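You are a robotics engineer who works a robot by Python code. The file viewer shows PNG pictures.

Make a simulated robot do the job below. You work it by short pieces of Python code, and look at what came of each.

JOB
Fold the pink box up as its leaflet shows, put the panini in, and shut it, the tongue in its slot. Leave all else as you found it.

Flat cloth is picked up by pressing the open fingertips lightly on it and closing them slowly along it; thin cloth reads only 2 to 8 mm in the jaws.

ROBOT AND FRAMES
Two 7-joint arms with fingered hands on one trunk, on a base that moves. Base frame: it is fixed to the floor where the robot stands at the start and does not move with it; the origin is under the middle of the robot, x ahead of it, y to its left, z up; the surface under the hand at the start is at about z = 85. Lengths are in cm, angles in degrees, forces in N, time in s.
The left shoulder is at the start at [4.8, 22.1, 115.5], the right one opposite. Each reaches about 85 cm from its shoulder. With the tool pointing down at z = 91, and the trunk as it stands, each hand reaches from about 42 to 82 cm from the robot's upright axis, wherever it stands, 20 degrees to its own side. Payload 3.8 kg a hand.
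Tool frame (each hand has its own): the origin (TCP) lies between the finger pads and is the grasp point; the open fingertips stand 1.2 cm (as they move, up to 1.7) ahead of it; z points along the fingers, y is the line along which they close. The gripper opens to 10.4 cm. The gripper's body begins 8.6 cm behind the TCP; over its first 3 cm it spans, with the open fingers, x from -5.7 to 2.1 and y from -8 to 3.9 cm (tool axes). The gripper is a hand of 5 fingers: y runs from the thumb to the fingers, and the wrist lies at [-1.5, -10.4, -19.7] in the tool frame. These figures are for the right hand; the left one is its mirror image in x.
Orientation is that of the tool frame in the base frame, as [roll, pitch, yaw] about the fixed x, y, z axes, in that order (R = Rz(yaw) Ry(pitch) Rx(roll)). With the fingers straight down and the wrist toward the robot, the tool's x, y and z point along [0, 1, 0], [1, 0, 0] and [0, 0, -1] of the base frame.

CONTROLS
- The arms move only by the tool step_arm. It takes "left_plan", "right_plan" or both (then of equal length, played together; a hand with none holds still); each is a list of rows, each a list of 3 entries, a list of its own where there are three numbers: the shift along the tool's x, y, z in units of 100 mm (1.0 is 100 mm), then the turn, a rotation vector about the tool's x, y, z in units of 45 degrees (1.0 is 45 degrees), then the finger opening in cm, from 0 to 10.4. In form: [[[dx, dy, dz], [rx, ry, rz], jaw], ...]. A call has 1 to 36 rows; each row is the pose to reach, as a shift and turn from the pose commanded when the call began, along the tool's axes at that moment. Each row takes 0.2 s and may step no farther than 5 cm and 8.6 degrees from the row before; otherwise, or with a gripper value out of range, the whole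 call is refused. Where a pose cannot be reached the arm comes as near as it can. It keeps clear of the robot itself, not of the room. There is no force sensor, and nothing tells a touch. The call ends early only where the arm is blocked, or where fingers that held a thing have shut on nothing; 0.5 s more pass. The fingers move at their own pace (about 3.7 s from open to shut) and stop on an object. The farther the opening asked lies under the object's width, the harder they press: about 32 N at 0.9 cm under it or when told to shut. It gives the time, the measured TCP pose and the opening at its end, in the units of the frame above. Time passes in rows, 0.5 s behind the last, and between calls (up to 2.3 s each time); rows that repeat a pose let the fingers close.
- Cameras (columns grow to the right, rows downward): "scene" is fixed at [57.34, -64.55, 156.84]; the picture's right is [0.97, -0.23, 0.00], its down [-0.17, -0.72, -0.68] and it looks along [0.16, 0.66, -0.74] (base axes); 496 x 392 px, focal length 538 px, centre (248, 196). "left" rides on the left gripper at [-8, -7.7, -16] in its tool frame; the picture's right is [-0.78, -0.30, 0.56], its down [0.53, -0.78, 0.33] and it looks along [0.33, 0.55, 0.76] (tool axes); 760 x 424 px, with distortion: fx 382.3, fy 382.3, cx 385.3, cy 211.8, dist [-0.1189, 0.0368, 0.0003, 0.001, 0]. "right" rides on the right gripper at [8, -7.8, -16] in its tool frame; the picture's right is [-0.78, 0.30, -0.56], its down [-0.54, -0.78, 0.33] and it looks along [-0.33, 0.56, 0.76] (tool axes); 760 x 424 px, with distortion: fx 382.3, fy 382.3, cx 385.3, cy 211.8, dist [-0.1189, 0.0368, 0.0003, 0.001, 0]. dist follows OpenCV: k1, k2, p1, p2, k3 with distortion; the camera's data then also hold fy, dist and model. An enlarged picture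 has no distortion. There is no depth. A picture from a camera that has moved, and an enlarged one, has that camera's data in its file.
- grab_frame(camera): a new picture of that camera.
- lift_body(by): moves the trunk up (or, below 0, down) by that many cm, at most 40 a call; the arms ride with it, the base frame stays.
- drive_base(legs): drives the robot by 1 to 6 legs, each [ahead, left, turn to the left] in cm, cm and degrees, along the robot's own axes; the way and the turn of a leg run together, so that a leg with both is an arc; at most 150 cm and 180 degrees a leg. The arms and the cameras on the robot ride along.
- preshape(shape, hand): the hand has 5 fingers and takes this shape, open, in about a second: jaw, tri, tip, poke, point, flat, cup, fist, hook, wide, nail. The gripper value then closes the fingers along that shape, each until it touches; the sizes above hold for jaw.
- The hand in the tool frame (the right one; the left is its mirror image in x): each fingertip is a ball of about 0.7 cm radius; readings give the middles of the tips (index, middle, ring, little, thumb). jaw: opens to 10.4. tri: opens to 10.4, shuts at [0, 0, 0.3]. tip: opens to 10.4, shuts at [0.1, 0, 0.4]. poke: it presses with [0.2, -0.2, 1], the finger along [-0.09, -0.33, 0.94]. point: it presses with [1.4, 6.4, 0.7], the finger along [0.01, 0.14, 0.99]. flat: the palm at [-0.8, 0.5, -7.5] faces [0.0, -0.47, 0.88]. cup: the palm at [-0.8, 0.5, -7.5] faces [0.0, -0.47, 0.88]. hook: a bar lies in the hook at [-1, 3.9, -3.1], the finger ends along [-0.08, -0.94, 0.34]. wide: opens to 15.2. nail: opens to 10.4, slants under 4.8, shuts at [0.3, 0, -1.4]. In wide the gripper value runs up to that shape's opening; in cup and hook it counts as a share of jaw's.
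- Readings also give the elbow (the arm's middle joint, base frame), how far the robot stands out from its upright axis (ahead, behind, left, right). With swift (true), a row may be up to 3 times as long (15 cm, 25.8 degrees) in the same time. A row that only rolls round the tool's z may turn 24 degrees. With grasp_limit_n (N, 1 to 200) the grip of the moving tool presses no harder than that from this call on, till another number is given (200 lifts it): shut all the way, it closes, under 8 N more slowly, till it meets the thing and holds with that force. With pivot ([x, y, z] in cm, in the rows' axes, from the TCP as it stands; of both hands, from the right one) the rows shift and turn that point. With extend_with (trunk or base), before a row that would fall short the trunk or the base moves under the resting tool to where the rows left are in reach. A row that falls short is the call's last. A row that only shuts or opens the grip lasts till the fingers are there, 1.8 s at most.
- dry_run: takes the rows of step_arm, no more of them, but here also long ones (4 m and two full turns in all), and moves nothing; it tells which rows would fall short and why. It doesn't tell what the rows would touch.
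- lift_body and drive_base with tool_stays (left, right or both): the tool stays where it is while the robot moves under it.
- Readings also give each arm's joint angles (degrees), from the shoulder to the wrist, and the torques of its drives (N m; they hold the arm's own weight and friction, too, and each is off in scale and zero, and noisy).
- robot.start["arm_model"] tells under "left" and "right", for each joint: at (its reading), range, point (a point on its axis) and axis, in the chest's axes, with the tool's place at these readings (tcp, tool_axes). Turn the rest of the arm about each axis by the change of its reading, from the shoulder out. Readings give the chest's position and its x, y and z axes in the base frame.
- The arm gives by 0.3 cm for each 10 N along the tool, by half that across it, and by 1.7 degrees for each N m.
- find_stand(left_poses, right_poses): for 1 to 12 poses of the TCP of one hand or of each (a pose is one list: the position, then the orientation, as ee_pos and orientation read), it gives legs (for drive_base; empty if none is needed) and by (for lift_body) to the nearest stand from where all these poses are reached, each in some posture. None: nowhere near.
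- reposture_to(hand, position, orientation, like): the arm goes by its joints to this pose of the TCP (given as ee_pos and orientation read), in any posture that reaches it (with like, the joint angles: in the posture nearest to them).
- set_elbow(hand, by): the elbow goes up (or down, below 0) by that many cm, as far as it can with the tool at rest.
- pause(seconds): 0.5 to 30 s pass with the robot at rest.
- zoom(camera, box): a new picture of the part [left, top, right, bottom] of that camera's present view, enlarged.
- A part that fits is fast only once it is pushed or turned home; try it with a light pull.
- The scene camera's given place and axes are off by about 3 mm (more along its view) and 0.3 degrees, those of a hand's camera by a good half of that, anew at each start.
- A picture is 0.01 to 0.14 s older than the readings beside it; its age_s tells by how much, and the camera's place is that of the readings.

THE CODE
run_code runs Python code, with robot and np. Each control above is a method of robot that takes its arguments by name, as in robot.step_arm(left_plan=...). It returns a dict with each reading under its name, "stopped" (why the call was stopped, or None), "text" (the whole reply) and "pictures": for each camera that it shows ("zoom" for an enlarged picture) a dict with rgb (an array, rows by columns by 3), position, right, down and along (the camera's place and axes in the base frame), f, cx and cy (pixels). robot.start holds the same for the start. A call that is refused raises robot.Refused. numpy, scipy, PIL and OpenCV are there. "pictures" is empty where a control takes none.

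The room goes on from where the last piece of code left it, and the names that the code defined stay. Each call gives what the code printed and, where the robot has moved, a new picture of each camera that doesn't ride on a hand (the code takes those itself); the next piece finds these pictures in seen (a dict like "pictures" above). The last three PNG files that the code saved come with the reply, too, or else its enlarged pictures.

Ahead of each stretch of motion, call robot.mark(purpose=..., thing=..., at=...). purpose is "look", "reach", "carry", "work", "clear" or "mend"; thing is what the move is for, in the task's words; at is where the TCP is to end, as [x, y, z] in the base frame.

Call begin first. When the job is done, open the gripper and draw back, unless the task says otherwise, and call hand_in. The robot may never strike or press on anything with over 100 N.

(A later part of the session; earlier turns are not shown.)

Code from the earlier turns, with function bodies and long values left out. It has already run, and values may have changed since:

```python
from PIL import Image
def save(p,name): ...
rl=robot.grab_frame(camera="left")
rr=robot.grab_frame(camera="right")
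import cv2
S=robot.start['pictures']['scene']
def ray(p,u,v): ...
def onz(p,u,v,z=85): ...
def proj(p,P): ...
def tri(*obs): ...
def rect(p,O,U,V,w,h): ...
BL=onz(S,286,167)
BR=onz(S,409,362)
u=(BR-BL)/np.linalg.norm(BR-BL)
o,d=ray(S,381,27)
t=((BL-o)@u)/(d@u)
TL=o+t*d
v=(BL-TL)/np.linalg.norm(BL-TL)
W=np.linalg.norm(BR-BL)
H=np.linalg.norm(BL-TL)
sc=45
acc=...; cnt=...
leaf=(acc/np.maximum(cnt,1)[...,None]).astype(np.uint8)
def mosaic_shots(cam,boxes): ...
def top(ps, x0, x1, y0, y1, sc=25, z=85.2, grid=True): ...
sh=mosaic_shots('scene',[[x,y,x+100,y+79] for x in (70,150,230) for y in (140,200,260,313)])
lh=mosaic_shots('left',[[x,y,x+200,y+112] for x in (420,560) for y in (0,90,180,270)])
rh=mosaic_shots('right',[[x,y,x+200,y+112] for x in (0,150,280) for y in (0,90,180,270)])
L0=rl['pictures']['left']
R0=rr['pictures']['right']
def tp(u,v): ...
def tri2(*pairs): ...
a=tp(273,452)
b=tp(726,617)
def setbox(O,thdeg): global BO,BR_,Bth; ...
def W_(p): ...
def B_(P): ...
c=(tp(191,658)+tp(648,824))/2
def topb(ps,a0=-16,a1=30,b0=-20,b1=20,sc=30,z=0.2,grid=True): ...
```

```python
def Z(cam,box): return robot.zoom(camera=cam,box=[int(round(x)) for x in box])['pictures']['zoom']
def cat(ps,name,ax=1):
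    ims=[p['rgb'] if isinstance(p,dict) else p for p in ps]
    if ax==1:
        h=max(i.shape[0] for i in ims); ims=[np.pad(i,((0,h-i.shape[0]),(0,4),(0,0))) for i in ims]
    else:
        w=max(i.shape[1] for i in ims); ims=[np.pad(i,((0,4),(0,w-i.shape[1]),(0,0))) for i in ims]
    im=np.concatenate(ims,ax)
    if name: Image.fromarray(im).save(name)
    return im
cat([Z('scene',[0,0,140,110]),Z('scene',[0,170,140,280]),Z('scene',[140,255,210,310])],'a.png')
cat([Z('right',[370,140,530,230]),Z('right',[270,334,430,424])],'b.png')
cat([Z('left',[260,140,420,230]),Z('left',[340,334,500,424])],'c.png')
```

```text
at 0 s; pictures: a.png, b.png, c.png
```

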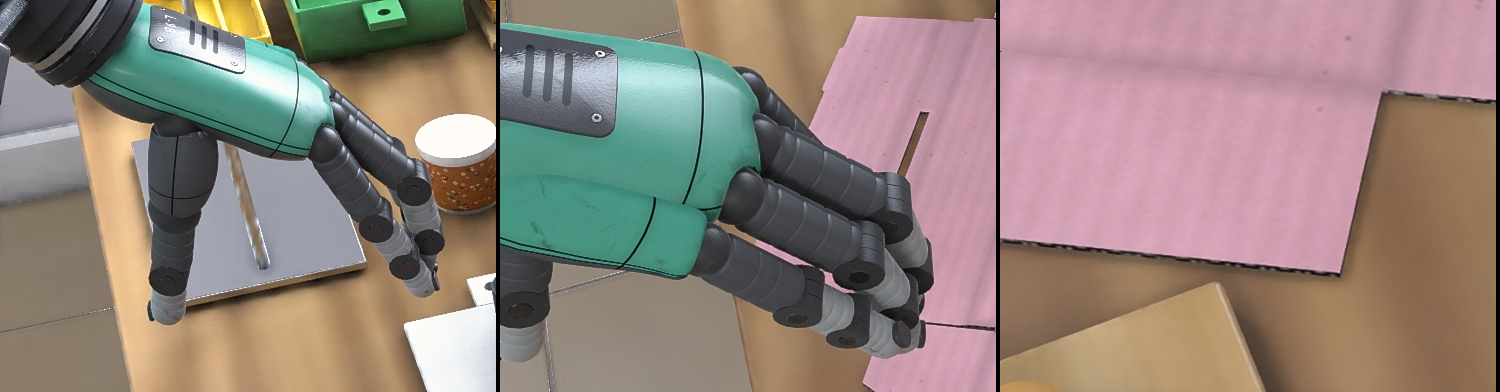

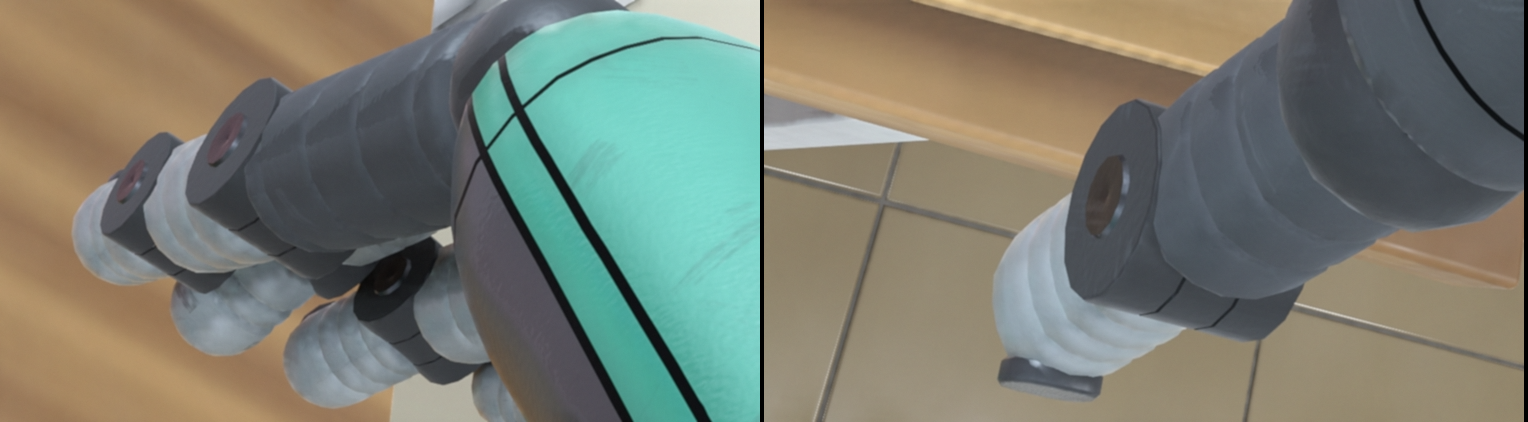

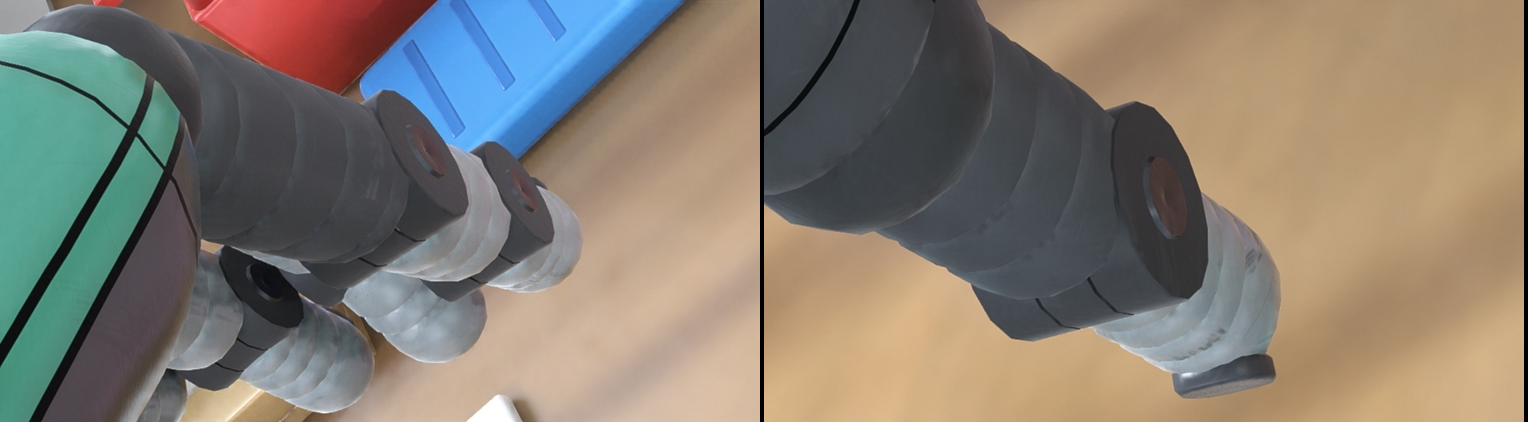

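```python
from scipy.spatial.transform import Rotation as Rot, Slerp
from scipy.optimize import least_squares
last=robot.start
def meas(h,r=None):
    r=r or last
    return np.array(r[h+'_ee_pos'],float),Rot.from_euler('xyz',r[h+'_orientation'],degrees=True).as_matrix()
cmd={h:[*meas(h),10.4] for h in('left','right')}
def RX(d): return Rot.from_euler('x',d,degrees=True).as_matrix()
def RY(d): return Rot.from_euler('y',d,degrees=True).as_matrix()
def RZ(d): return Rot.from_euler('z',d,degrees=True).as_matrix()
N0=np.array([[0,1,0],[1,0,0],[0,0,-1.]]).T
def ori(yaw=0,pitch=0,roll=0):
    # box frame: yaw of tool y from +a; pitch>0 raises the finger side (tool z swings ahead); roll about heading
    return BR_@RZ(yaw)@RX(roll)@RY(-pitch)@N0
AM=robot.start['arm_model']
def fk(h,q,r=None):
    r=r or last;m=AM[h];R=np.eye(3);t=np.zeros(3);pts=[]
    for i in range(7):
        p=np.array(m['point'][i]);Ri=Rot.from_rotvec(np.array(m['axis'][i])*np.radians(q[i]-m['at'][i])).as_matrix()
        pts.append(R@p+t); t=R@(p-Ri@p)+t;R=R@Ri
    C=np.array(r['chest axes']).T;c=np.array(r['chest position'])
    return C@(R@np.array(m['tcp'])+t)+c, C@R@np.array(m['tool_axes']).T, np.array(pts)@C.T+c
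def ik(h,P,R,q0=None,r=None):
    q0=np.array(q0 if q0 is not None else last[h+'_joint angles'],float);rg=np.array(AM[h]['range'])
    def f(q):
        p,Q,_=fk(h,q,r);return np.r_[p-P,30*Rot.from_matrix(Q.T@R).as_rotvec(),0.002*(q-q0)]
    s=least_squares(f,np.clip(q0,rg[:,0]+.1,rg[:,1]-.1),bounds=(rg[:,0],rg[:,1]))
    return s.x.round(0),round(float(np.linalg.norm(s.fun[:6])),2),fk(h,s.x,r)[2][3].round(0)
def torows(h,seq):
    P0,R0_,_=cmd[h]
    return [[(R0_.T@(P-P0)/10).tolist(),(Rot.from_matrix(R0_.T@R).as_rotvec(degrees=True)/45).tolist(),float(j)] for P,R,j in seq]
def ang(A,B): return np.degrees(Rot.from_matrix(A.T@B).magnitude())
def lin(a,b,n=None,v=3.0,w=7.5):
    if n is None: n=max(1,int(np.ceil(max(np.linalg.norm(b[0]-a[0])/v,ang(a[1],b[1])/w))))
    sl=Slerp([0,1],Rot.from_matrix([a[1],b[1]]))
    return [[a[0]+(b[0]-a[0])*s,sl(s).as_matrix(),a[2]+(b[2]-a[2])*s] for s in np.arange(1,n+1)/n]
def dry(L=None,R=None):
    kw={}
    if L: kw['left_plan']=torows('left',L)
    if R: kw['right_plan']=torows('right',R)
    return robot.dry_run(**kw)['text']
def tips(h,r=None):
    r=r or last;P,R=meas(h,r);return B_(P+np.array(r[h+'_fingertips'])@R.T)
def rep():
    print('t',last['t'],'stopped',last['stopped'])
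    for h in('left','right'):
        P,R=meas(h);T=tips(h)
        print(h,'tcp(box)',B_(P).round(2),'err',((P-cmd[h][0])@BR_).round(2),'ang',round(ang(R,cmd[h][1]),2),'w',last[h+'_gripper_width'],'idx',T[0].round(2),'th',T[4].round(2))
        print('   q',last[h+'_joint angles'],'tq',last[h+'_joint torques'])
        print('   tips',last[h+'_fingertips'])
def go(L=None,R=None,quiet=False,**kw):
    global last
    if L and R:
        n=max(len(L),len(R));L=L+[L[-1]]*(n-len(L));R=R+[R[-1]]*(n-len(R))
    n=len(L or R)
    for i in range(0,n,36):
        k=dict(kw)
        if L:k['left_plan']=torows('left',L[i:i+36])
        if R:k['right_plan']=torows('right',R[i:i+36])
        last=robot.step_arm(**k)
        if L:cmd['left']=list(L[i:i+36][-1])
        if R:cmd['right']=list(R[i:i+36][-1])
        if last['stopped']:
            print(last['text']);break
    if not quiet: rep()
    return last
for h,s in(('left',1),('right',-1)):
    for yaw in (60,75,90):
        for pit in(0,20):
            print(h,yaw,pit,ik(h,W_([2.5,12*s,0]),ori(-yaw*s,pit)),ik(h,W_([2.5,6*s,4]),ori(-yaw*s,pit)))
print(dry(L=[[W_([3,12,4]),ori(-90,10),4.5],[W_([3,12,0]),ori(-90,10),4.5]],R=[[W_([2,-12,4]),ori(90,10),4.5],[W_([2,-12,0]),ori(90,10),4.5]]))
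```

```text
left 60 0 (array([ 61.,  10., -25.,  55.,  59., -86., -63.]), 0.0, array([ 30.,  26., 100.])) (array([ 61.,   7., -28.,  64.,  59., -88., -52.]), 0.0, array([ 30.,  25., 100.]))
left 60 20 (array([ 54.,   9., -10.,  55.,  69., -84., -75.]), 0.0, array([28., 26., 98.])) (array([ 51.,   7., -15.,  67.,  68., -83., -63.]), 0.0, array([27., 25., 96.]))
left 75 0 (array([ 69.,   5., -23.,  38.,  59., -92., -82.]), 0.01, array([ 32.,  24., 104.])) (array([ 66.,   3., -26.,  51.,  61., -94., -70.]), 0.0, array([ 31.,  23., 103.]))
left 75 20 (array([ 72.,   4.,  -8.,  22.,  65., -93., -97.]), 0.02, array([ 32.,  24., 105.])) (array([ 62.,   3., -13.,  48.,  69., -94., -80.]), 0.0, array([ 30.,  23., 101.]))
left 90 0 (array([  82.,   -2.,  -18.,   11.,   53.,  -94., -105.]), 0.65, array([ 34.,  20., 110.])) (array([ 75.,  -3., -24.,  33.,  59., -99., -89.]), 0.01, array([ 33.,  20., 107.]))
left 90 20 (array([  78.,    2.,  -11.,   11.,   64.,  -99., -109.]), 2.98, array([ 33.,  23., 109.])) (array([  81.,   -3.,   -8.,   11.,   62.,  -99., -103.]), 0.79, array([ 34.,  20., 110.]))
right 60 0 (array([ 43.,  42., -39., 104.,  55., -67.,  -1.]), 0.0, array([ 20., -40.,  98.])) (array([ 53.,  33., -43.,  99.,  52., -73.,   4.]), 0.0, array([ 24., -36.,  99.]))
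right 60 20 (array([ 29.,  51., -34., 110.,  58., -40.,  -4.]), 0.0, array([ 14., -44.,  98.])) (array([ 39.,  42., -38., 109.,  50., -48.,   4.]), 0.0, array([ 19., -40.,  97.]))
right 75 0 (array([ 44.,  39., -36.,  98.,  65., -71., -22.]), 0.0, array([ 21., -39.,  98.])) (array([ 53.,  31., -40.,  94.,  62., -75., -16.]), 0.0, array([ 25., -35.,  99.]))
right 75 20 (array([ 26.,  39., -21., 102.,  76., -55., -38.]), 0.0, array([ 15., -40.,  94.])) (array([ 38.,  36., -30., 101.,  70., -56., -26.]), 0.0, array([ 19., -38.,  96.]))
right 90 0 (array([ 46.,  35., -33.,  91.,  72., -78., -41.]), 0.0, array([ 22., -37.,  98.])) (array([ 54.,  27., -37.,  87.,  69., -80., -35.]), 0.0, array([ 26., -34.,  99.]))
right 90 20 (array([ 31.,  31., -16.,  91.,  83., -72., -57.]), 0.0, array([ 18., -36.,  93.])) (array([ 40.,  28., -23.,  90.,  79., -70., -48.]), 0.0, array([ 21., -35.,  95.]))
left hand would fall short: row 1, 2 (row 1: the arm is stretched; short by 1.1 cm and 5.0 degrees; the last pose is in reach with the trunk moved by -15.0 cm; with extend_with the robot looks for a place from which the rows are in reach)
left fingertips at the last pose, as now bent (base frame): [[59.8, 3.3, 85.7], [61.3, 2.6, 85.6], [62.9, 2.0, 86.0], [64.5, 2.0, 87.8], [64.3, 13.9, 83.8]]
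right fingertips at the last pose, as now bent (base frame): [[54.5, -8.1, 85.7], [56.1, -8.6, 85.6], [57.7, -9.3, 86.0], [58.9, -10.3, 87.9], [51.1, -19.2, 83.8]]
at 0 s; pictures: scene
```

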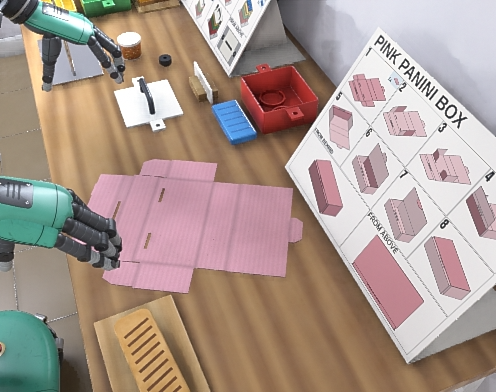

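```python
def stand(dist,dz=0,side=0):
    r=dict(last);p=W_([-dist,side,0]);Rz=RZ(Bth)
    c=np.array(robot.start['chest position'])-np.array([0.2,0.28,0])
    r['chest position']=(np.r_[p[:2],dz]+Rz@c).tolist();r['chest axes']=(np.array(robot.start['chest axes'])@Rz.T).tolist();return r
for d in (50,53,56):
    r=stand(d);print('dist',d,W_([-d,0,0]))
    for nm,P,R in[('side',[2,-12,0],ori(90,15)),('side2',[2,-6,4],ori(90,0)),('front',[-10,-3,0],ori(20,15)),('front0',[-10,0,0],ori(0,15)),('frontup',[-2,0,10],ori(0,0)),('pinch',[0,0,2],ori(0,0)),('lid',[22,-5,0],ori(0,-10)),('lidside',[20,-8,0],ori(70,15)),('pan',B_([52,-30,87]),ori(35,0))]:
        print('  ',nm,ik('right',W_(P),R,r=r))
for uv in[(62,350),(45,320),(20,311)]: print(onz(S,*uv,z=25).round(1))
cat([Z('scene',[0,270,150,392]),Z('scene',[80,280,230,392]),Z('left',[560,300,760,424])],'a.png')
```

```text
dist 50 [ 8.4052874  15.40298473 85.        ]
   side (array([ 42.,  26., -22.,  81.,  84., -88., -69.]), 0.0, array([ 17., -24.,  95.]))
   side2 (array([ 55.,  23., -37.,  85.,  75., -89., -50.]), 0.0, array([ 22., -24.,  99.]))
   front (array([ 31.,  42., -59., 136.,   1., -73.,  54.]), 0.0, array([  9., -27.,  95.]))
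   front0 (array([ 42.,  28., -73., 129., -10., -98.,  74.]), 0.0, array([ 16., -23.,  93.]))
   frontup (array([  62.,   20.,  -57.,  114.,   26., -105.,   63.]), 0.0, array([ 25., -22., 100.]))
   pinch (array([ 54.,  20., -60., 107.,  18., -94.,  62.]), 0.0, array([ 23., -22.,  97.]))
   lid (array([ 85., -10., -47.,  11.,  34., -59.,  21.]), 0.8, array([ 34., -10., 111.]))
   lidside (array([ 79.,   2., -17.,  11.,  69., -68., -83.]), 0.78, array([ 32., -17., 109.]))
   pan (array([ 41.,  49., -26.,  94.,  66., -69., -16.]), 0.0, array([ 10., -32., 100.]))
dist 53 [ 5.58800464 16.43396381 85.        ]
   side (array([ 48.,  23., -23.,  71.,  83., -89., -72.]), 0.0, array([ 17., -23.,  96.]))
   side2 (array([ 59.,  20., -37.,  76.,  74., -89., -55.]), 0.0, array([ 21., -22., 100.]))
   front (array([ 33.,  40., -57., 131.,   5., -71.,  51.]), 0.0, array([  7., -26.,  95.]))
   front0 (array([ 43.,  27., -70., 125.,  -7., -94.,  72.]), 0.0, array([ 14., -22.,  94.]))
   frontup (array([  64.,   19.,  -56.,  108.,   27., -102.,   60.]), 0.0, array([ 23., -21., 101.]))
   pinch (array([ 56.,  19., -59., 101.,  19., -91.,  59.]), 0.0, array([ 21., -20.,  98.]))
   lid (array([ 85., -10., -46.,  11.,  33., -56.,  21.]), 3.2, array([ 31.,  -9., 111.]))
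   lidside (array([ 79.,   2., -16.,  11.,  68., -65., -83.]), 3.18, array([ 29., -16., 109.]))
   pan (array([ 46.,  44., -28.,  85.,  65., -69., -19.]), 0.0, array([ 10., -30., 100.]))
dist 56 [ 2.77072188 17.4649429  85.        ]
   side (array([ 54.,  19., -23.,  59.,  81., -89., -77.]), 0.0, array([ 17., -21.,  98.]))
   side2 (array([ 63.,  15., -36.,  65.,  73., -89., -60.]), 0.0, array([ 21., -19., 101.]))
   front (array([ 35.,  38., -55., 126.,   8., -69.,  48.]), 0.0, array([  6., -24.,  95.]))
   front0 (array([ 44.,  26., -68., 120.,  -5., -91.,  70.]), 0.0, array([ 12., -21.,  94.]))
   frontup (array([ 65.,  17., -56., 101.,  27., -98.,  57.]), 0.0, array([ 21., -19., 102.]))
   pinch (array([ 58.,  16., -58.,  94.,  20., -88.,  56.]), 0.0, array([ 19., -18.,  99.]))
   lid (array([ 85.,  -9., -47.,  11.,  34., -54.,  21.]), 5.64, array([ 28.,  -8., 111.]))
   lidside (array([ 80.,   2., -16.,  11.,  68., -63., -83.]), 5.6, array([ 26., -15., 109.]))
   pan (array([ 52.,  40., -30.,  76.,  64., -70., -23.]), 0.0, array([ 11., -28., 101.]))
[24.8 11.2 25. ]
[20.3 21.3 25. ]
[13.5 25.8 25. ]
at 0 s; pictures: a.png
```

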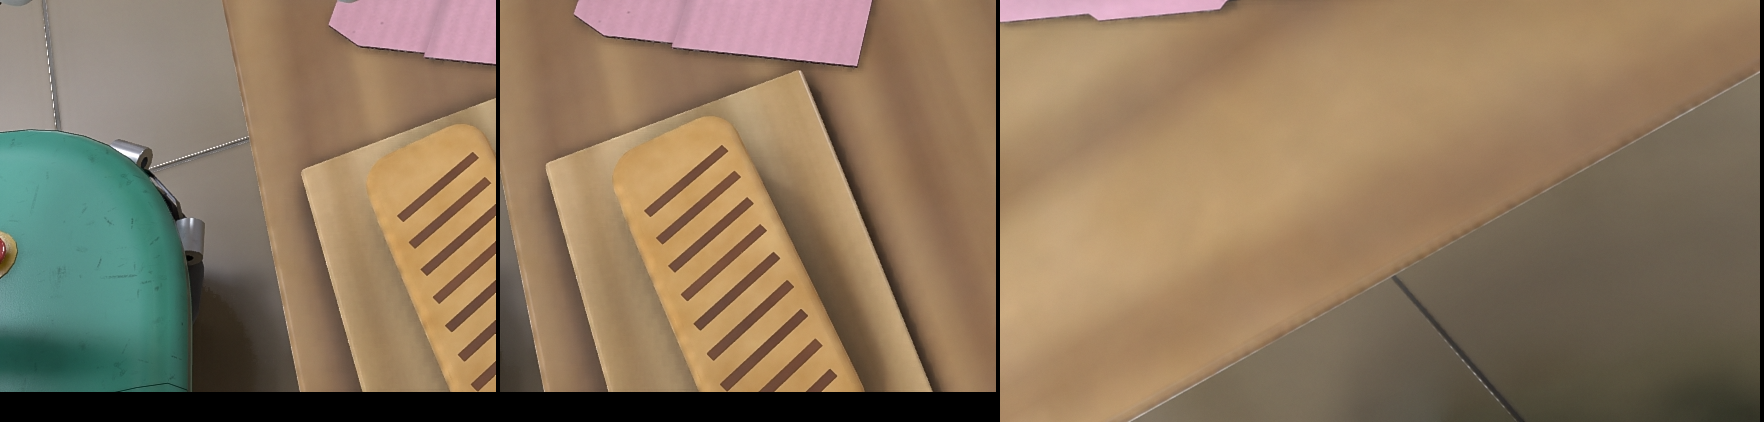

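```python
za=Z('scene',[20,0,140,95]);zb=Z('left',[160,300,380,424]);zc=Z('scene',[100,0,330,182])
cat([za,zc,zb],'a.png')
Image.fromarray(top([S],30,100,-50,70,sc=12,z=85)).save('b.png')
```

```text
at 0 s; pictures: a.png, b.png
```

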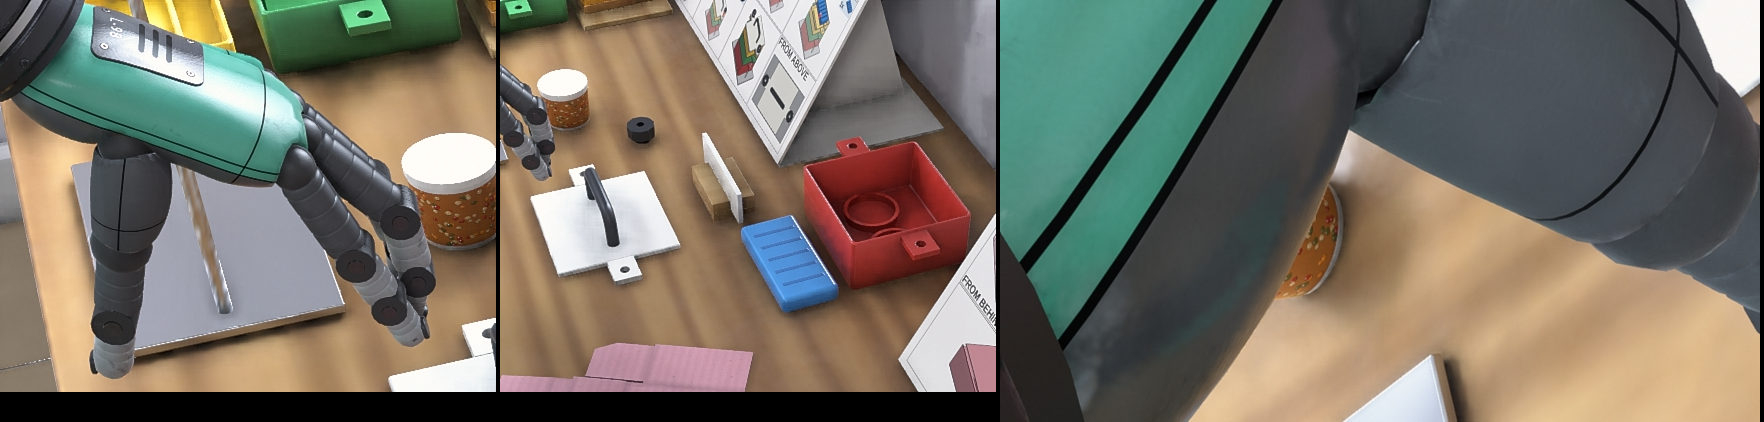

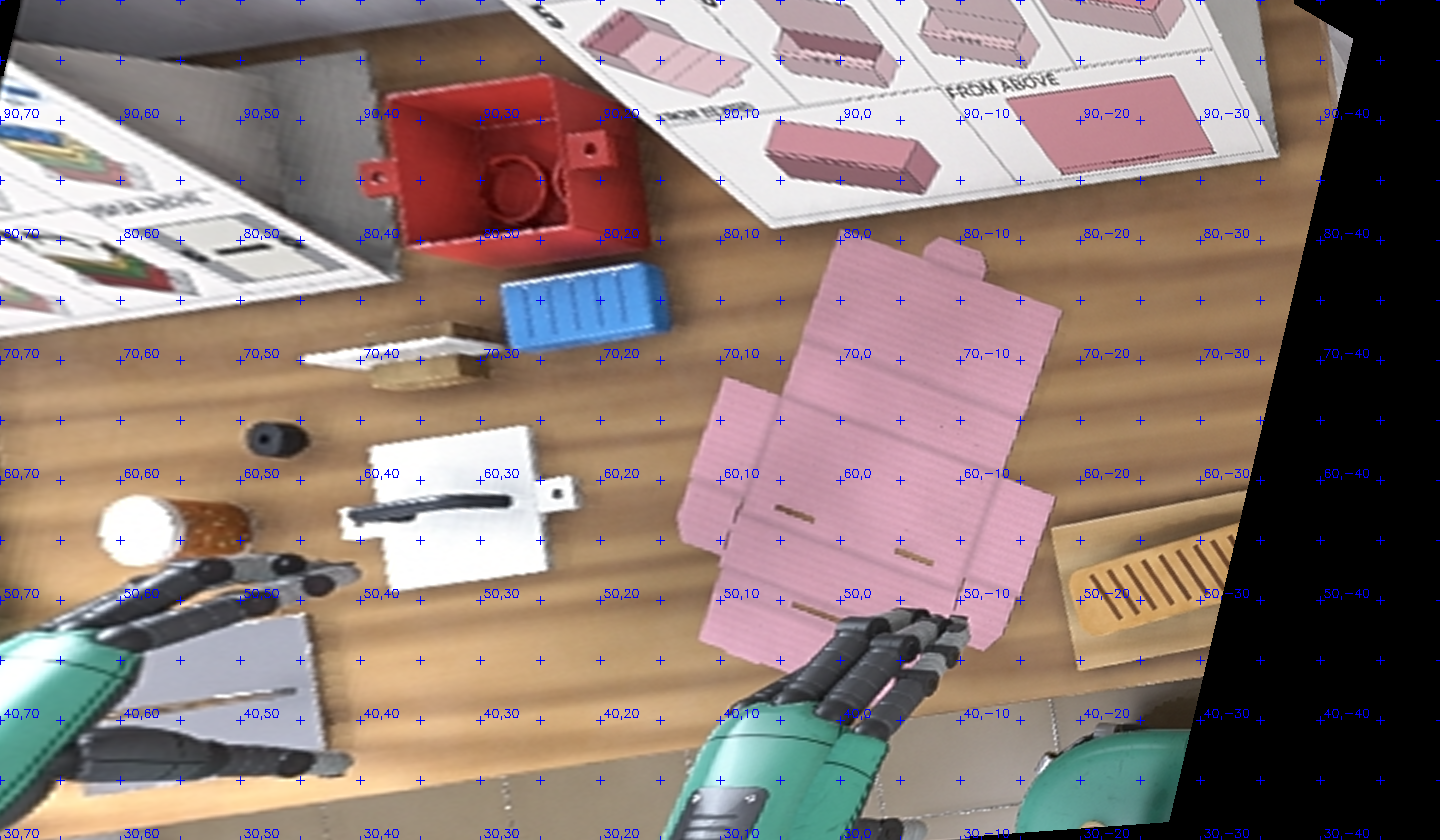

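```python
def stand(x,y,hd,dz=0):
    r=dict(last);Rz=RZ(hd)
    c=np.array(robot.start['chest position'])-np.array([0.2,0.28,0])
    r['chest position']=(np.r_[x,y,dz]+Rz@c).tolist();r['chest axes']=(np.array(robot.start['chest axes'])@Rz.T).tolist();return r
for st in [(10,0,0),(10,2,-10),(10,4,-15),(10,4,-20)]:
    r=stand(*st);print(st, 'elbow now',fk('left',last['left_joint angles'],r)[2][3].round(0))
    for nm,P,yaw,pit in[('side',[2,-12,0],90,15),('side2',[2,-6,4],90,0),('front',[-10,-3,0],20,15),('frontup',[-2,0,10],0,0),('pinch',[0,0,2],0,0),('lid',[22,-5,0],0,-10),('lidside',[20,-8,0],70,15)]:
        a=ik('right',W_(P),ori(yaw,pit),r=r);b=ik('left',W_(np.array(P)*[1,-1,1]),ori(-yaw,pit),r=r)
        print('  ',nm,'R',a[0].astype(int),a[1],'L',b[0].astype(int),b[1],b[2])
```

```text
(10, 0, 0) elbow now [35. 36. 99.]
   side R [ 14  44 -14 116  81 -66 -44] 0.0 L [  49   12  -16   66   74 -107  -85] 0.0 [36. 27. 96.]
   side2 R [ 43  40 -37 113  70 -78 -21] 0.0 L [  52   11  -29   81   69 -105  -67] 0.0 [37. 26. 97.]
   front R [  39   30  -78  137  -15 -103   76] 0.0 L [ 17  51 -43 140  21 -55  28] 0.0 [20. 44. 96.]
   frontup R [  78   23  -75  119   39 -115   98] 0.0 L [  49   18  -48  123   26 -103   41] 0.0 [35. 29. 96.]
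   pinch R [  52   19  -63  114   12 -111   82] 0.0 L [ 42  20 -52 117  19 -90  40] 0.0 [32. 30. 93.]
   lid R [ 64  19 -49  70  28 -85  53] 0.0 L [ 82 -17 -37  14  28 -60   6] 0.05 [ 42.  12. 110.]
   lidside R [ 43  33 -27  82  71 -59 -37] 0.0 L [ 79  -6 -11  11  61 -76 -91] 2.87 [ 43.  18. 109.]
(10, 2, -10) elbow now [41. 33. 99.]
   side R [ 28  36 -25 107  81 -72 -49] 0.0 L [  39   20   -8   79   77 -106  -79] 0.0 [37. 29. 93.]
   side2 R [ 50  29 -43 104  69 -81 -28] 0.0 L [  45   20  -23   91   71 -104  -61] 0.0 [39. 28. 95.]
   front R [ 40  27 -78 134 -13 -96  70] 0.0 L [ 11  59 -40 144  13 -54  42] 0.9 [26. 46. 99.]
   frontup R [  70   12  -69  113   29 -115   85] 0.0 L [  46   25  -43  129   24 -107   46] 0.0 [39. 30. 95.]
   pinch R [  55   12  -67  108   13 -106   77] 0.0 L [ 38  27 -47 123  17 -93  46] 0.0 [36. 31. 93.]
   lid R [ 70   5 -53  54  28 -79  47] 0.0 L [ 69   2 -40  47  28 -73  17] 0.0 [ 45.  17. 103.]
   lidside R [ 52  20 -31  69  71 -62 -46] 0.0 L [ 77   3  -8  14  61 -79 -89] 0.06 [ 46.  19. 108.]
(10, 4, -15) elbow now [43. 32. 99.]
   side R [ 33  31 -28 101  81 -75 -53] 0.0 L [  34   22   -4   85   77 -105  -76] 0.0 [37. 31. 93.]
   side2 R [ 52  24 -44  99  70 -83 -33] 0.0 L [  42   24  -20   95   71 -103  -58] 0.0 [40. 30. 95.]
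   front R [ 39  27 -77 134 -11 -91  66] 0.0 L [ 11  60 -41 144   8 -56  48] 1.78 [29. 47. 99.]
   frontup R [  64    8  -65  112   22 -115   75] 0.0 L [  45   26  -42  131   23 -109   49] 0.0 [41. 30. 95.]
   pinch R [  56   11  -67  106   14 -104   74] 0.0 L [ 37  29 -46 124  16 -95  49] 0.0 [38. 32. 93.]
   lid R [ 73  -1 -54  45  29 -75  42] 0.0 L [ 66   7 -39  53  27 -76  21] 0.0 [ 46.  19. 102.]
   lidside R [ 56  13 -31  60  71 -64 -52] 0.0 L [ 65   9 -11  36  65 -81 -79] 0.01 [ 46.  21. 102.]
(10, 4, -20) elbow now [46. 29. 99.]
   side R [ 38  25 -32  96  80 -77 -54] 0.0 L [  28   24    3   90   78 -106  -75] 0.0 [37. 30. 92.]
   side2 R [ 55  18 -47  94  70 -84 -36] 0.0 L [  37   28  -14  101   72 -103  -56] 0.0 [41. 30. 94.]
   front R [ 40  23 -78 131  -9 -89  64] 0.0 L [  8  67 -39 144   5 -53  57] 3.27 [ 33.  47. 102.]
   frontup R [  65    3  -67  108   22 -112   74] 0.0 L [  41   31  -37  135   24 -110   51] 0.0 [42. 30. 95.]
   pinch R [  57    5  -69  102   14 -101   72] 0.0 L [ 33  34 -41 128  16 -96  51] 0.0 [39. 33. 94.]
   lid R [ 78 -13 -54  29  30 -69  38] 0.01 L [ 62  15 -37  62  28 -79  23] 0.0 [ 47.  20. 101.]
   lidside R [ 61   5 -32  50  70 -64 -57] 0.0 L [ 58  16  -9  48  67 -83 -74] 0.0 [ 47.  22. 100.]
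at 0 s; pictures: none, as the robot has not moved
```

```python
robot.mark(purpose="reach",thing="pink box side walls",at=W_([2.5,14,4]).tolist())
last=robot.drive_base(legs=[[8.6,2.6,-12]]);print(last['text'])
robot.preshape(shape="nail",hand="left")
last=robot.preshape(shape="nail",hand="right");print(last['text'])
for h in cmd: cmd[h]=[*meas(h),10.4]
Lp=lin(cmd['left'],[W_([2.5,13.5,3.5]),ori(-90,10),4.5],n=14);Rp=lin(cmd['right'],[W_([2.0,-9,3.5]),ori(90,-5),4.5],n=14)
print(dry(Lp,Rp))
```

```text
t: 1.8
left_ee_pos: [58.84, 6.33, 102.96]
left_orientation: [-179.9, 0.0, 78.2]
left_gripper_width: 10.36
left_shape: jaw
left_fingertips: [[-0.6, 5.84, 0.33], [1.11, 5.84, 0.35], [2.77, 5.98, 0.02], [4.31, 5.66, -1.97], [0.05, -5.93, 0.2]]
left_joint angles: [53.0, 30.5, -26.7, 125.7, 34.5, -114.9, 42.3]
left_joint torques: [16.12, 1.6, 7.12, 2.36, -0.44, 0.56, -0.05]
left_elbow: [41.02, 31.45, 99.43]
right_ee_pos: [47.89, -31.36, 107.23]
right_orientation: [-179.9, 0.0, 78.1]
right_gripper_width: 10.36
right_shape: jaw
right_fingertips: [[0.65, 5.78, 0.37], [-1.1, 5.9, 0.43], [-2.77, 5.8, 0.04], [-4.33, 5.76, -1.87], [-0.05, -5.88, 0.22]]
right_joint angles: [55.0, 58.5, -19.5, 130.0, 61.4, -104.3, 44.7]
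right_joint torques: [14.42, 3.4, 4.24, 0.66, -0.37, 0.58, 0.01]
right_elbow: [17.52, -47.49, 106.74]
trunk travel left (down, up): [-23.3, 22.4]
robot x, y, heading: [8.86, 1.85, -12.0]
stands out: [55.3, 38.9, 43.0, 54.4]
chest position: [9.94, 1.43, 115.95]
chest axes: [[0.9697, -0.205, -0.1331], [0.2068, 0.9784, -0.0002], [0.1302, -0.0273, 0.9911]]
t: 3.6
left_ee_pos: [58.68, 6.32, 103.13]
left_orientation: [-179.9, 0.0, 78.2]
left_gripper_width: 9.77
left_shape: nail
left_fingertips: [[0.1, 5.77, 0.24], [0.93, -0.41, -4.69], [2.44, -0.74, -5.53], [3.62, -0.79, -6.26], [-0.03, -5.99, 0.26]]
left_joint angles: [53.0, 30.5, -26.7, 125.7, 34.6, -114.9, 42.3]
left_joint torques: [15.31, 1.18, 7.41, 2.78, -0.51, 0.61, 0.02]
left_elbow: [40.94, 31.38, 99.16]
right_ee_pos: [47.61, -31.3, 107.08]
right_orientation: [-180.0, 0.0, 78.1]
right_gripper_width: 9.78
right_shape: nail
right_fingertips: [[0.0, 5.82, 0.18], [-0.95, -0.23, -4.2], [-2.51, -0.69, -4.95], [-3.74, -0.88, -5.6], [-0.05, -5.88, 0.22]]
right_joint angles: [55.0, 58.5, -19.5, 130.0, 61.4, -104.3, 44.7]
right_joint torques: [14.25, 3.68, 4.16, 0.66, -0.39, 0.68, -0.02]
right_elbow: [17.34, -47.65, 106.42]
trunk travel left (down, up): [-23.3, 22.4]
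robot x, y, heading: [8.83, 1.85, -12.0]
stands out: [54.3, 38.9, 43.0, 54.5]
chest position: [9.79, 1.49, 116.15]
chest axes: [[0.9699, -0.2047, -0.1318], [0.2065, 0.9784, 0.0], [0.129, -0.0273, 0.9913]]
every row is in reach
left fingertips at the last pose, as now bent (base frame): [[60.3, 4.6, 89.3], [63.6, 10.9, 93.1], [65.2, 10.7, 93.8], [66.3, 10.5, 94.5], [64.3, 15.6, 87.3]]
right fingertips at the last pose, as now bent (base frame): [[56.1, -5.5, 87.9], [55.0, -11.2, 92.8], [56.4, -12.1, 93.8], [57.5, -12.5, 94.4], [52.1, -16.4, 88.9]]
at 4 s; pictures: scene
```

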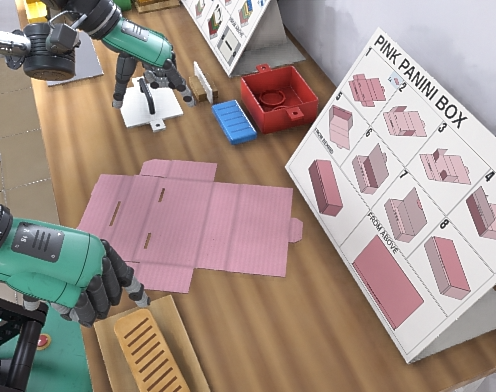

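```python
robot.mark(purpose="reach",thing="pink box side walls",at=W_([2.5,13.5,3.5]).tolist())
go(Lp,Rp)
print(last['left_elbow'])
def zat(cam,Pb,half=45):
    p=S if cam=='scene' else robot.grab_frame(camera=cam)['pictures'][cam]
    u,v=proj(p,W_(Pb));H,Wd=p['rgb'].shape[:2];hv=half*H/Wd
    u=np.clip(u,half,Wd-half);v=np.clip(v,hv,H-hv)
    return Z(cam,[u-half,v-hv,u+half,v+hv])
def G(cam): return robot.grab_frame(camera=cam)['pictures'][cam]
cat([G('left'),G('right')],'a.png')
zl=zat('left',B_(cmd['left'][0])+[0,0,1],100);zr=zat('right',B_(cmd['right'][0])+[0,0,1],100)
cat([zl,zr],'b.png')
cat([zat('scene',B_(cmd['left'][0])+[0,0,2]),zat('scene',B_(cmd['right'][0])+[0,0,2])],'c.png')
```

```text
t 7.2 stopped None
left tcp(box) [ 2.55 13.55  3.43] err [ 0.05  0.05 -0.07] ang 0.51 w 3.84 idx [ 2.39 11.56  5.33] th [ 2.44 16.14  4.46]
   q [46.9, 35.0, -22.7, 80.5, 91.2, -98.6, -73.9] tq [17.86, 4.11, 7.64, 5.4, 0.89, 0.29, 0.06]
   tips [[-0.15, 2.3, -1.51], [0.85, -0.4, -4.9], [2.48, -0.75, -5.73], [3.58, -0.75, -6.32], [-0.13, -2.36, -1.48]]
right tcp(box) [ 1.88 -8.9   3.42] err [-0.12  0.1  -0.08] ang 0.33 w 4.4 idx [ 1.68 -6.19  4.51] th [  1.84 -11.53   4.96]
   q [55.7, 30.2, -49.5, 101.4, 71.8, -81.6, -27.9] tq [18.14, -0.22, 4.59, 3.19, 0.17, 0.84, 0.06]
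   tips [[0.22, 2.6, -1.32], [-0.92, -0.33, -4.83], [-2.54, -0.75, -5.66], [-3.74, -0.75, -6.31], [0.03, -2.76, -1.31]]
[38.56, 34.05, 98.32]
at 7 s; pictures: scene, a.png, b.png, c.png
```

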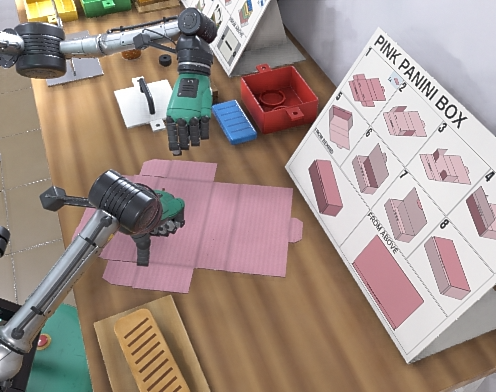

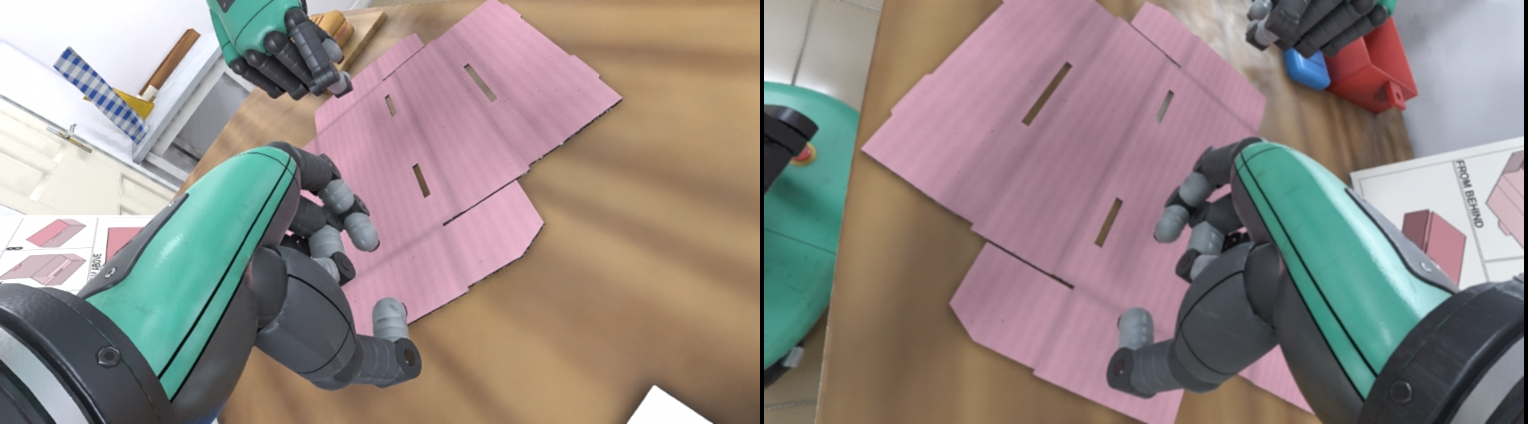

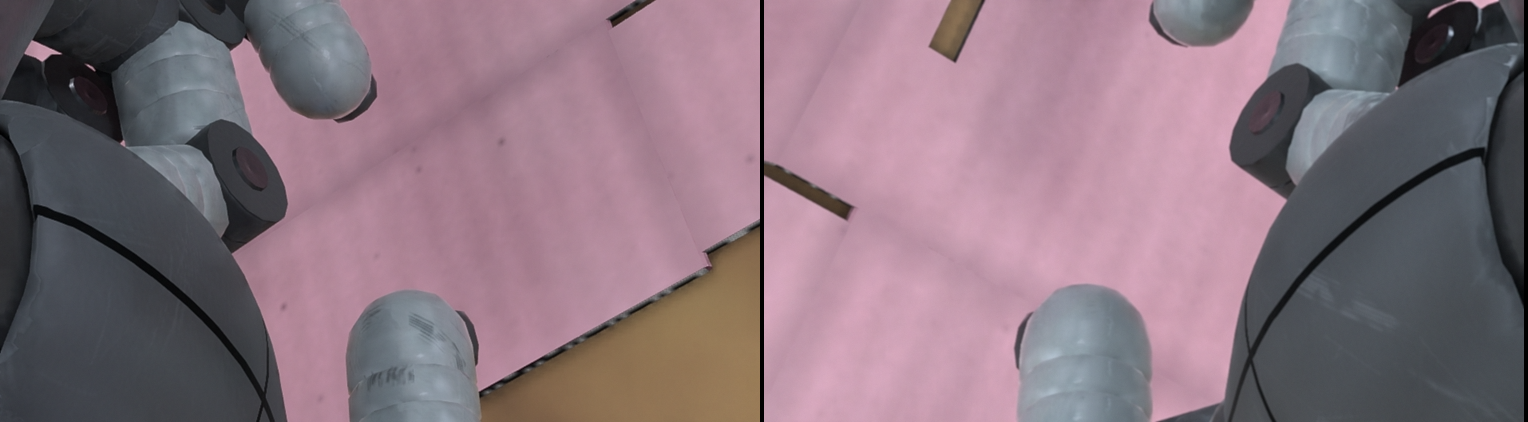

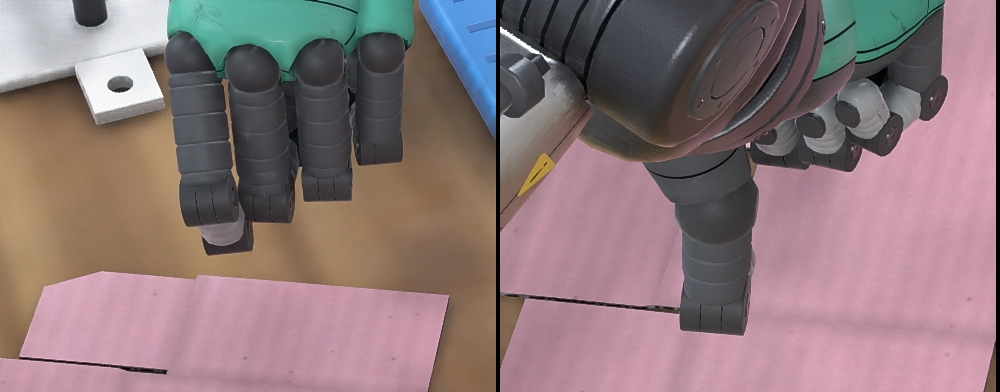

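```python
L1=G('left');R1=G('right')
def toolpt(h,p,u,v,x):
    P,R=meas(h);o,d=ray(p,u,v);o=R.T@(o-P);d=R.T@d;return (o+d*(x-o[0])/d[0]).round(2)
zl=Z('left',[230,130,450,253]);zl2=Z('left',[260,280,480,403]);zr=Z('right',[320,130,540,253]);zr2=Z('right',[290,290,510,413])
def marktips(p,h):
    im=p['rgb'].copy()
    for T in tips(h):
        u,v=proj(p,W_(T));cv2.drawMarker(im,(int(u),int(v)),(255,0,0),cv2.MARKER_CROSS,10,1)
    return im
cat([cat([marktips(zl,'left'),marktips(zr,'right')],None),cat([marktips(zl2,'left'),marktips(zr2,'right')],None)],'a.png',0)
lh=mosaic_shots('left',[[x,y,x+260,y+145] for x in (300,400) for y in (0,110,220)])
rh=mosaic_shots('right',[[x,y,x+260,y+145] for x in (90,290) for y in (0,140,275)])
Image.fromarray(topb(lh,-14,12,-17,17,sc=36)).save('b.png');Image.fromarray(topb(rh,-14,12,-17,17,sc=36)).save('c.png')
```

```text
at 7 s; pictures: a.png, b.png, c.png
```

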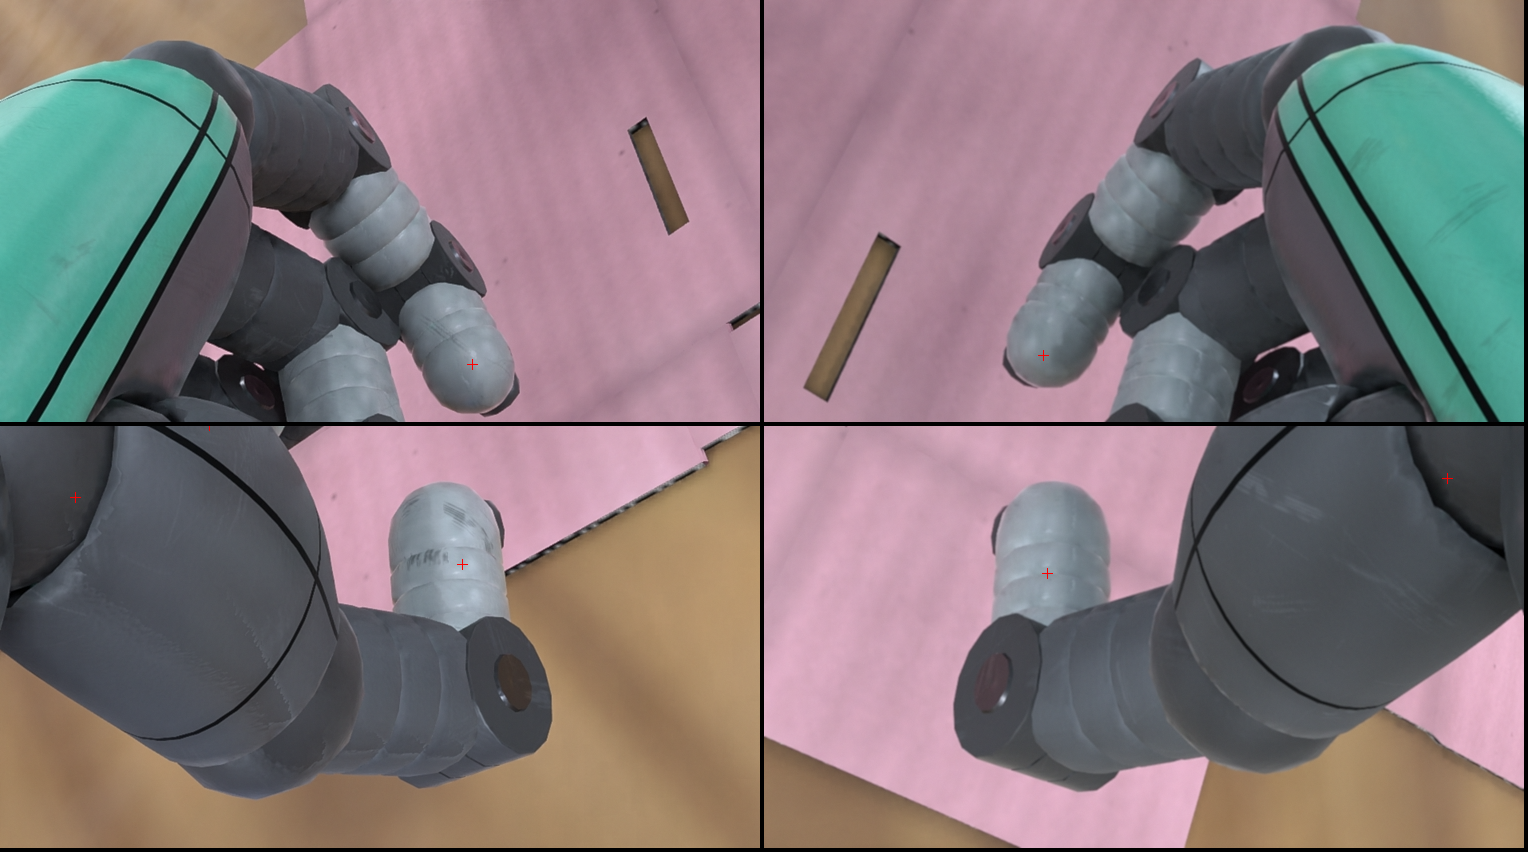

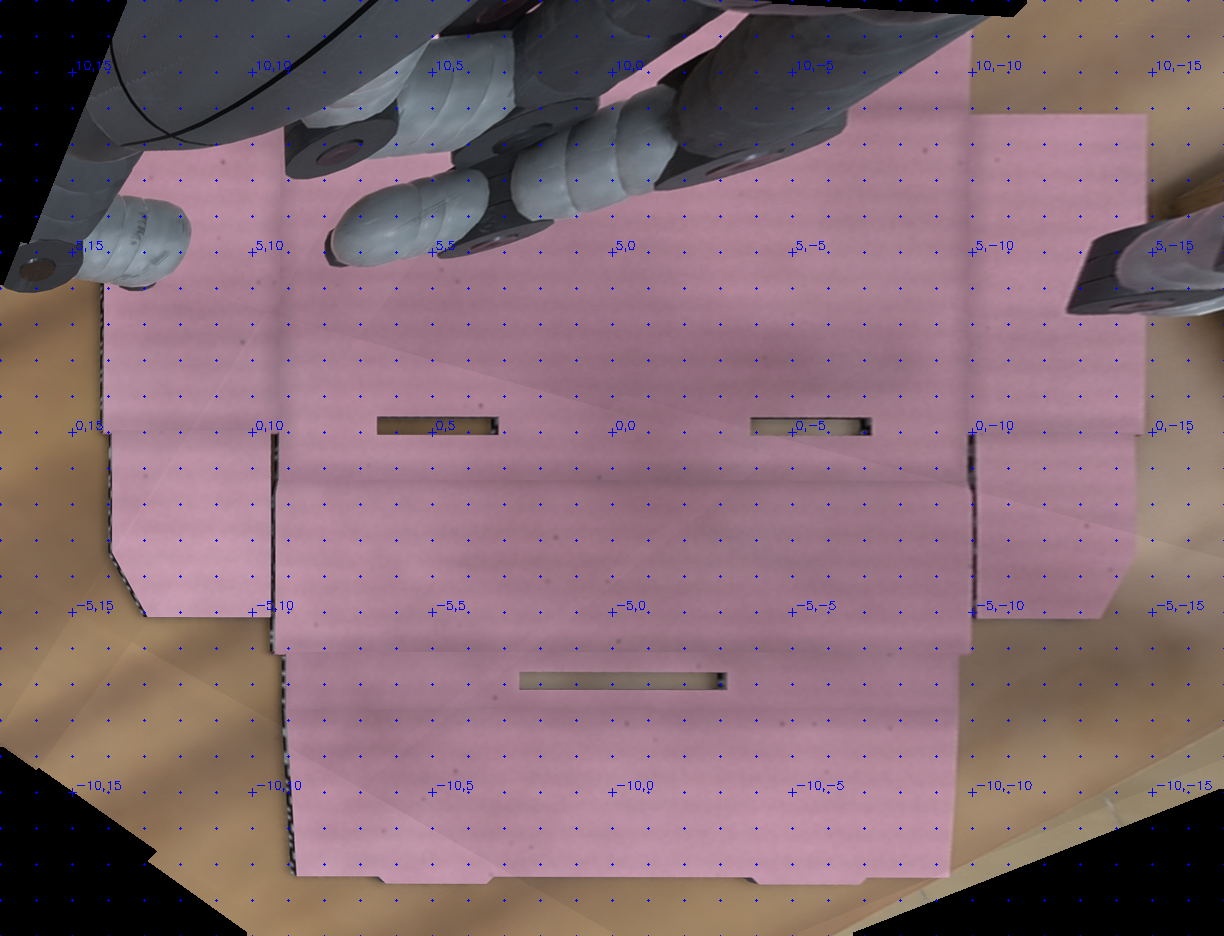

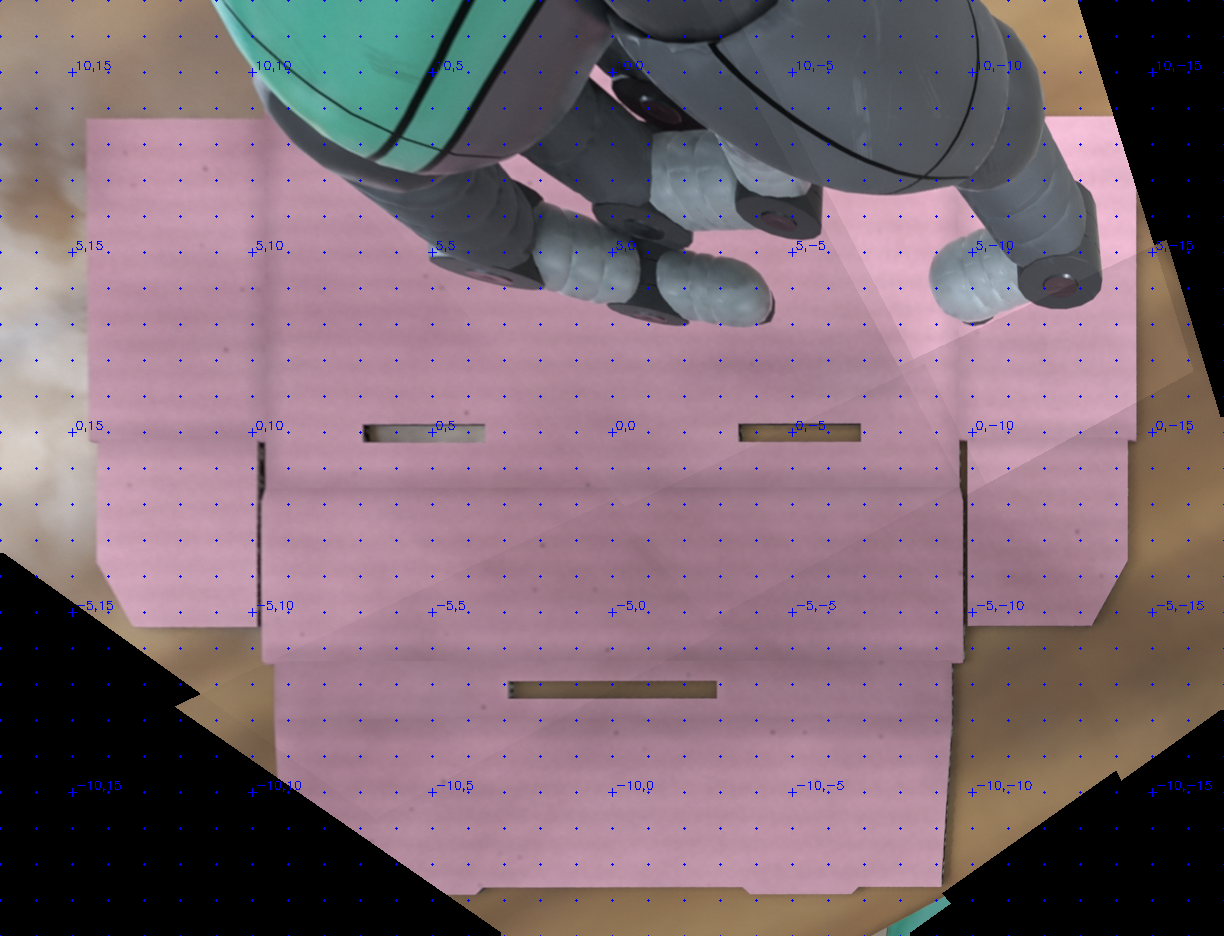

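```python
print('L idx tip',toolpt('left',zl,468,368,-0.15),'DIP',toolpt('left',zl,460,255,-0.95),'PIP',toolpt('left',zl,362,124,-1.3),'nail',toolpt('left',zl,508,405,-0.25))
print('L th tip',toolpt('left',zl2,445,538-426,-0.13),'IP',toolpt('left',zl2,513,682-426,-1.15),'nailside',toolpt('left',zl2,502,520-426,-0.6))
print('R idx tip',toolpt('right',zr,1051-764,343,0.22),'DIP',toolpt('right',zr,1063-764,230,1.0),'PIP',toolpt('right',zr,1163-764,100,1.3),'nail',toolpt('right',zr,1012-764,372,0.4))
print('R th tip',toolpt('right',zr2,1053-764,538-426,0.03),'IP',toolpt('right',zr2,994-764,682-426,1.05),'nailside',toolpt('right',zr2,993-764,530-426,0.5))
zl3=zat('left',tips('right')[0]+[0,-2,1],62);zr3=zat('right',tips('left')[0]+[0,2,0],62)
cat([marktips(zl3,'right'),marktips(zr3,'left')],'a.png')
```

```text
L idx tip [-0.15  2.18 -1.68] DIP [-0.95  3.56 -2.28] PIP [-1.3   4.73 -4.5 ] nail [-0.25  1.65 -1.03]
L th tip [-0.13 -2.   -1.71] IP [-1.15 -4.46 -3.08] nailside [-0.6  -1.83 -0.8 ]
R idx tip [ 0.22  2.8  -1.42] DIP [ 1.    4.2  -2.09] PIP [ 1.3   5.37 -4.33] nail [ 0.4   2.34 -0.85]
R th tip [ 0.03 -2.23 -1.12] IP [ 1.05 -4.64 -2.81] nailside [ 0.5  -2.22 -0.19]
at 7 s; pictures: a.png
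```

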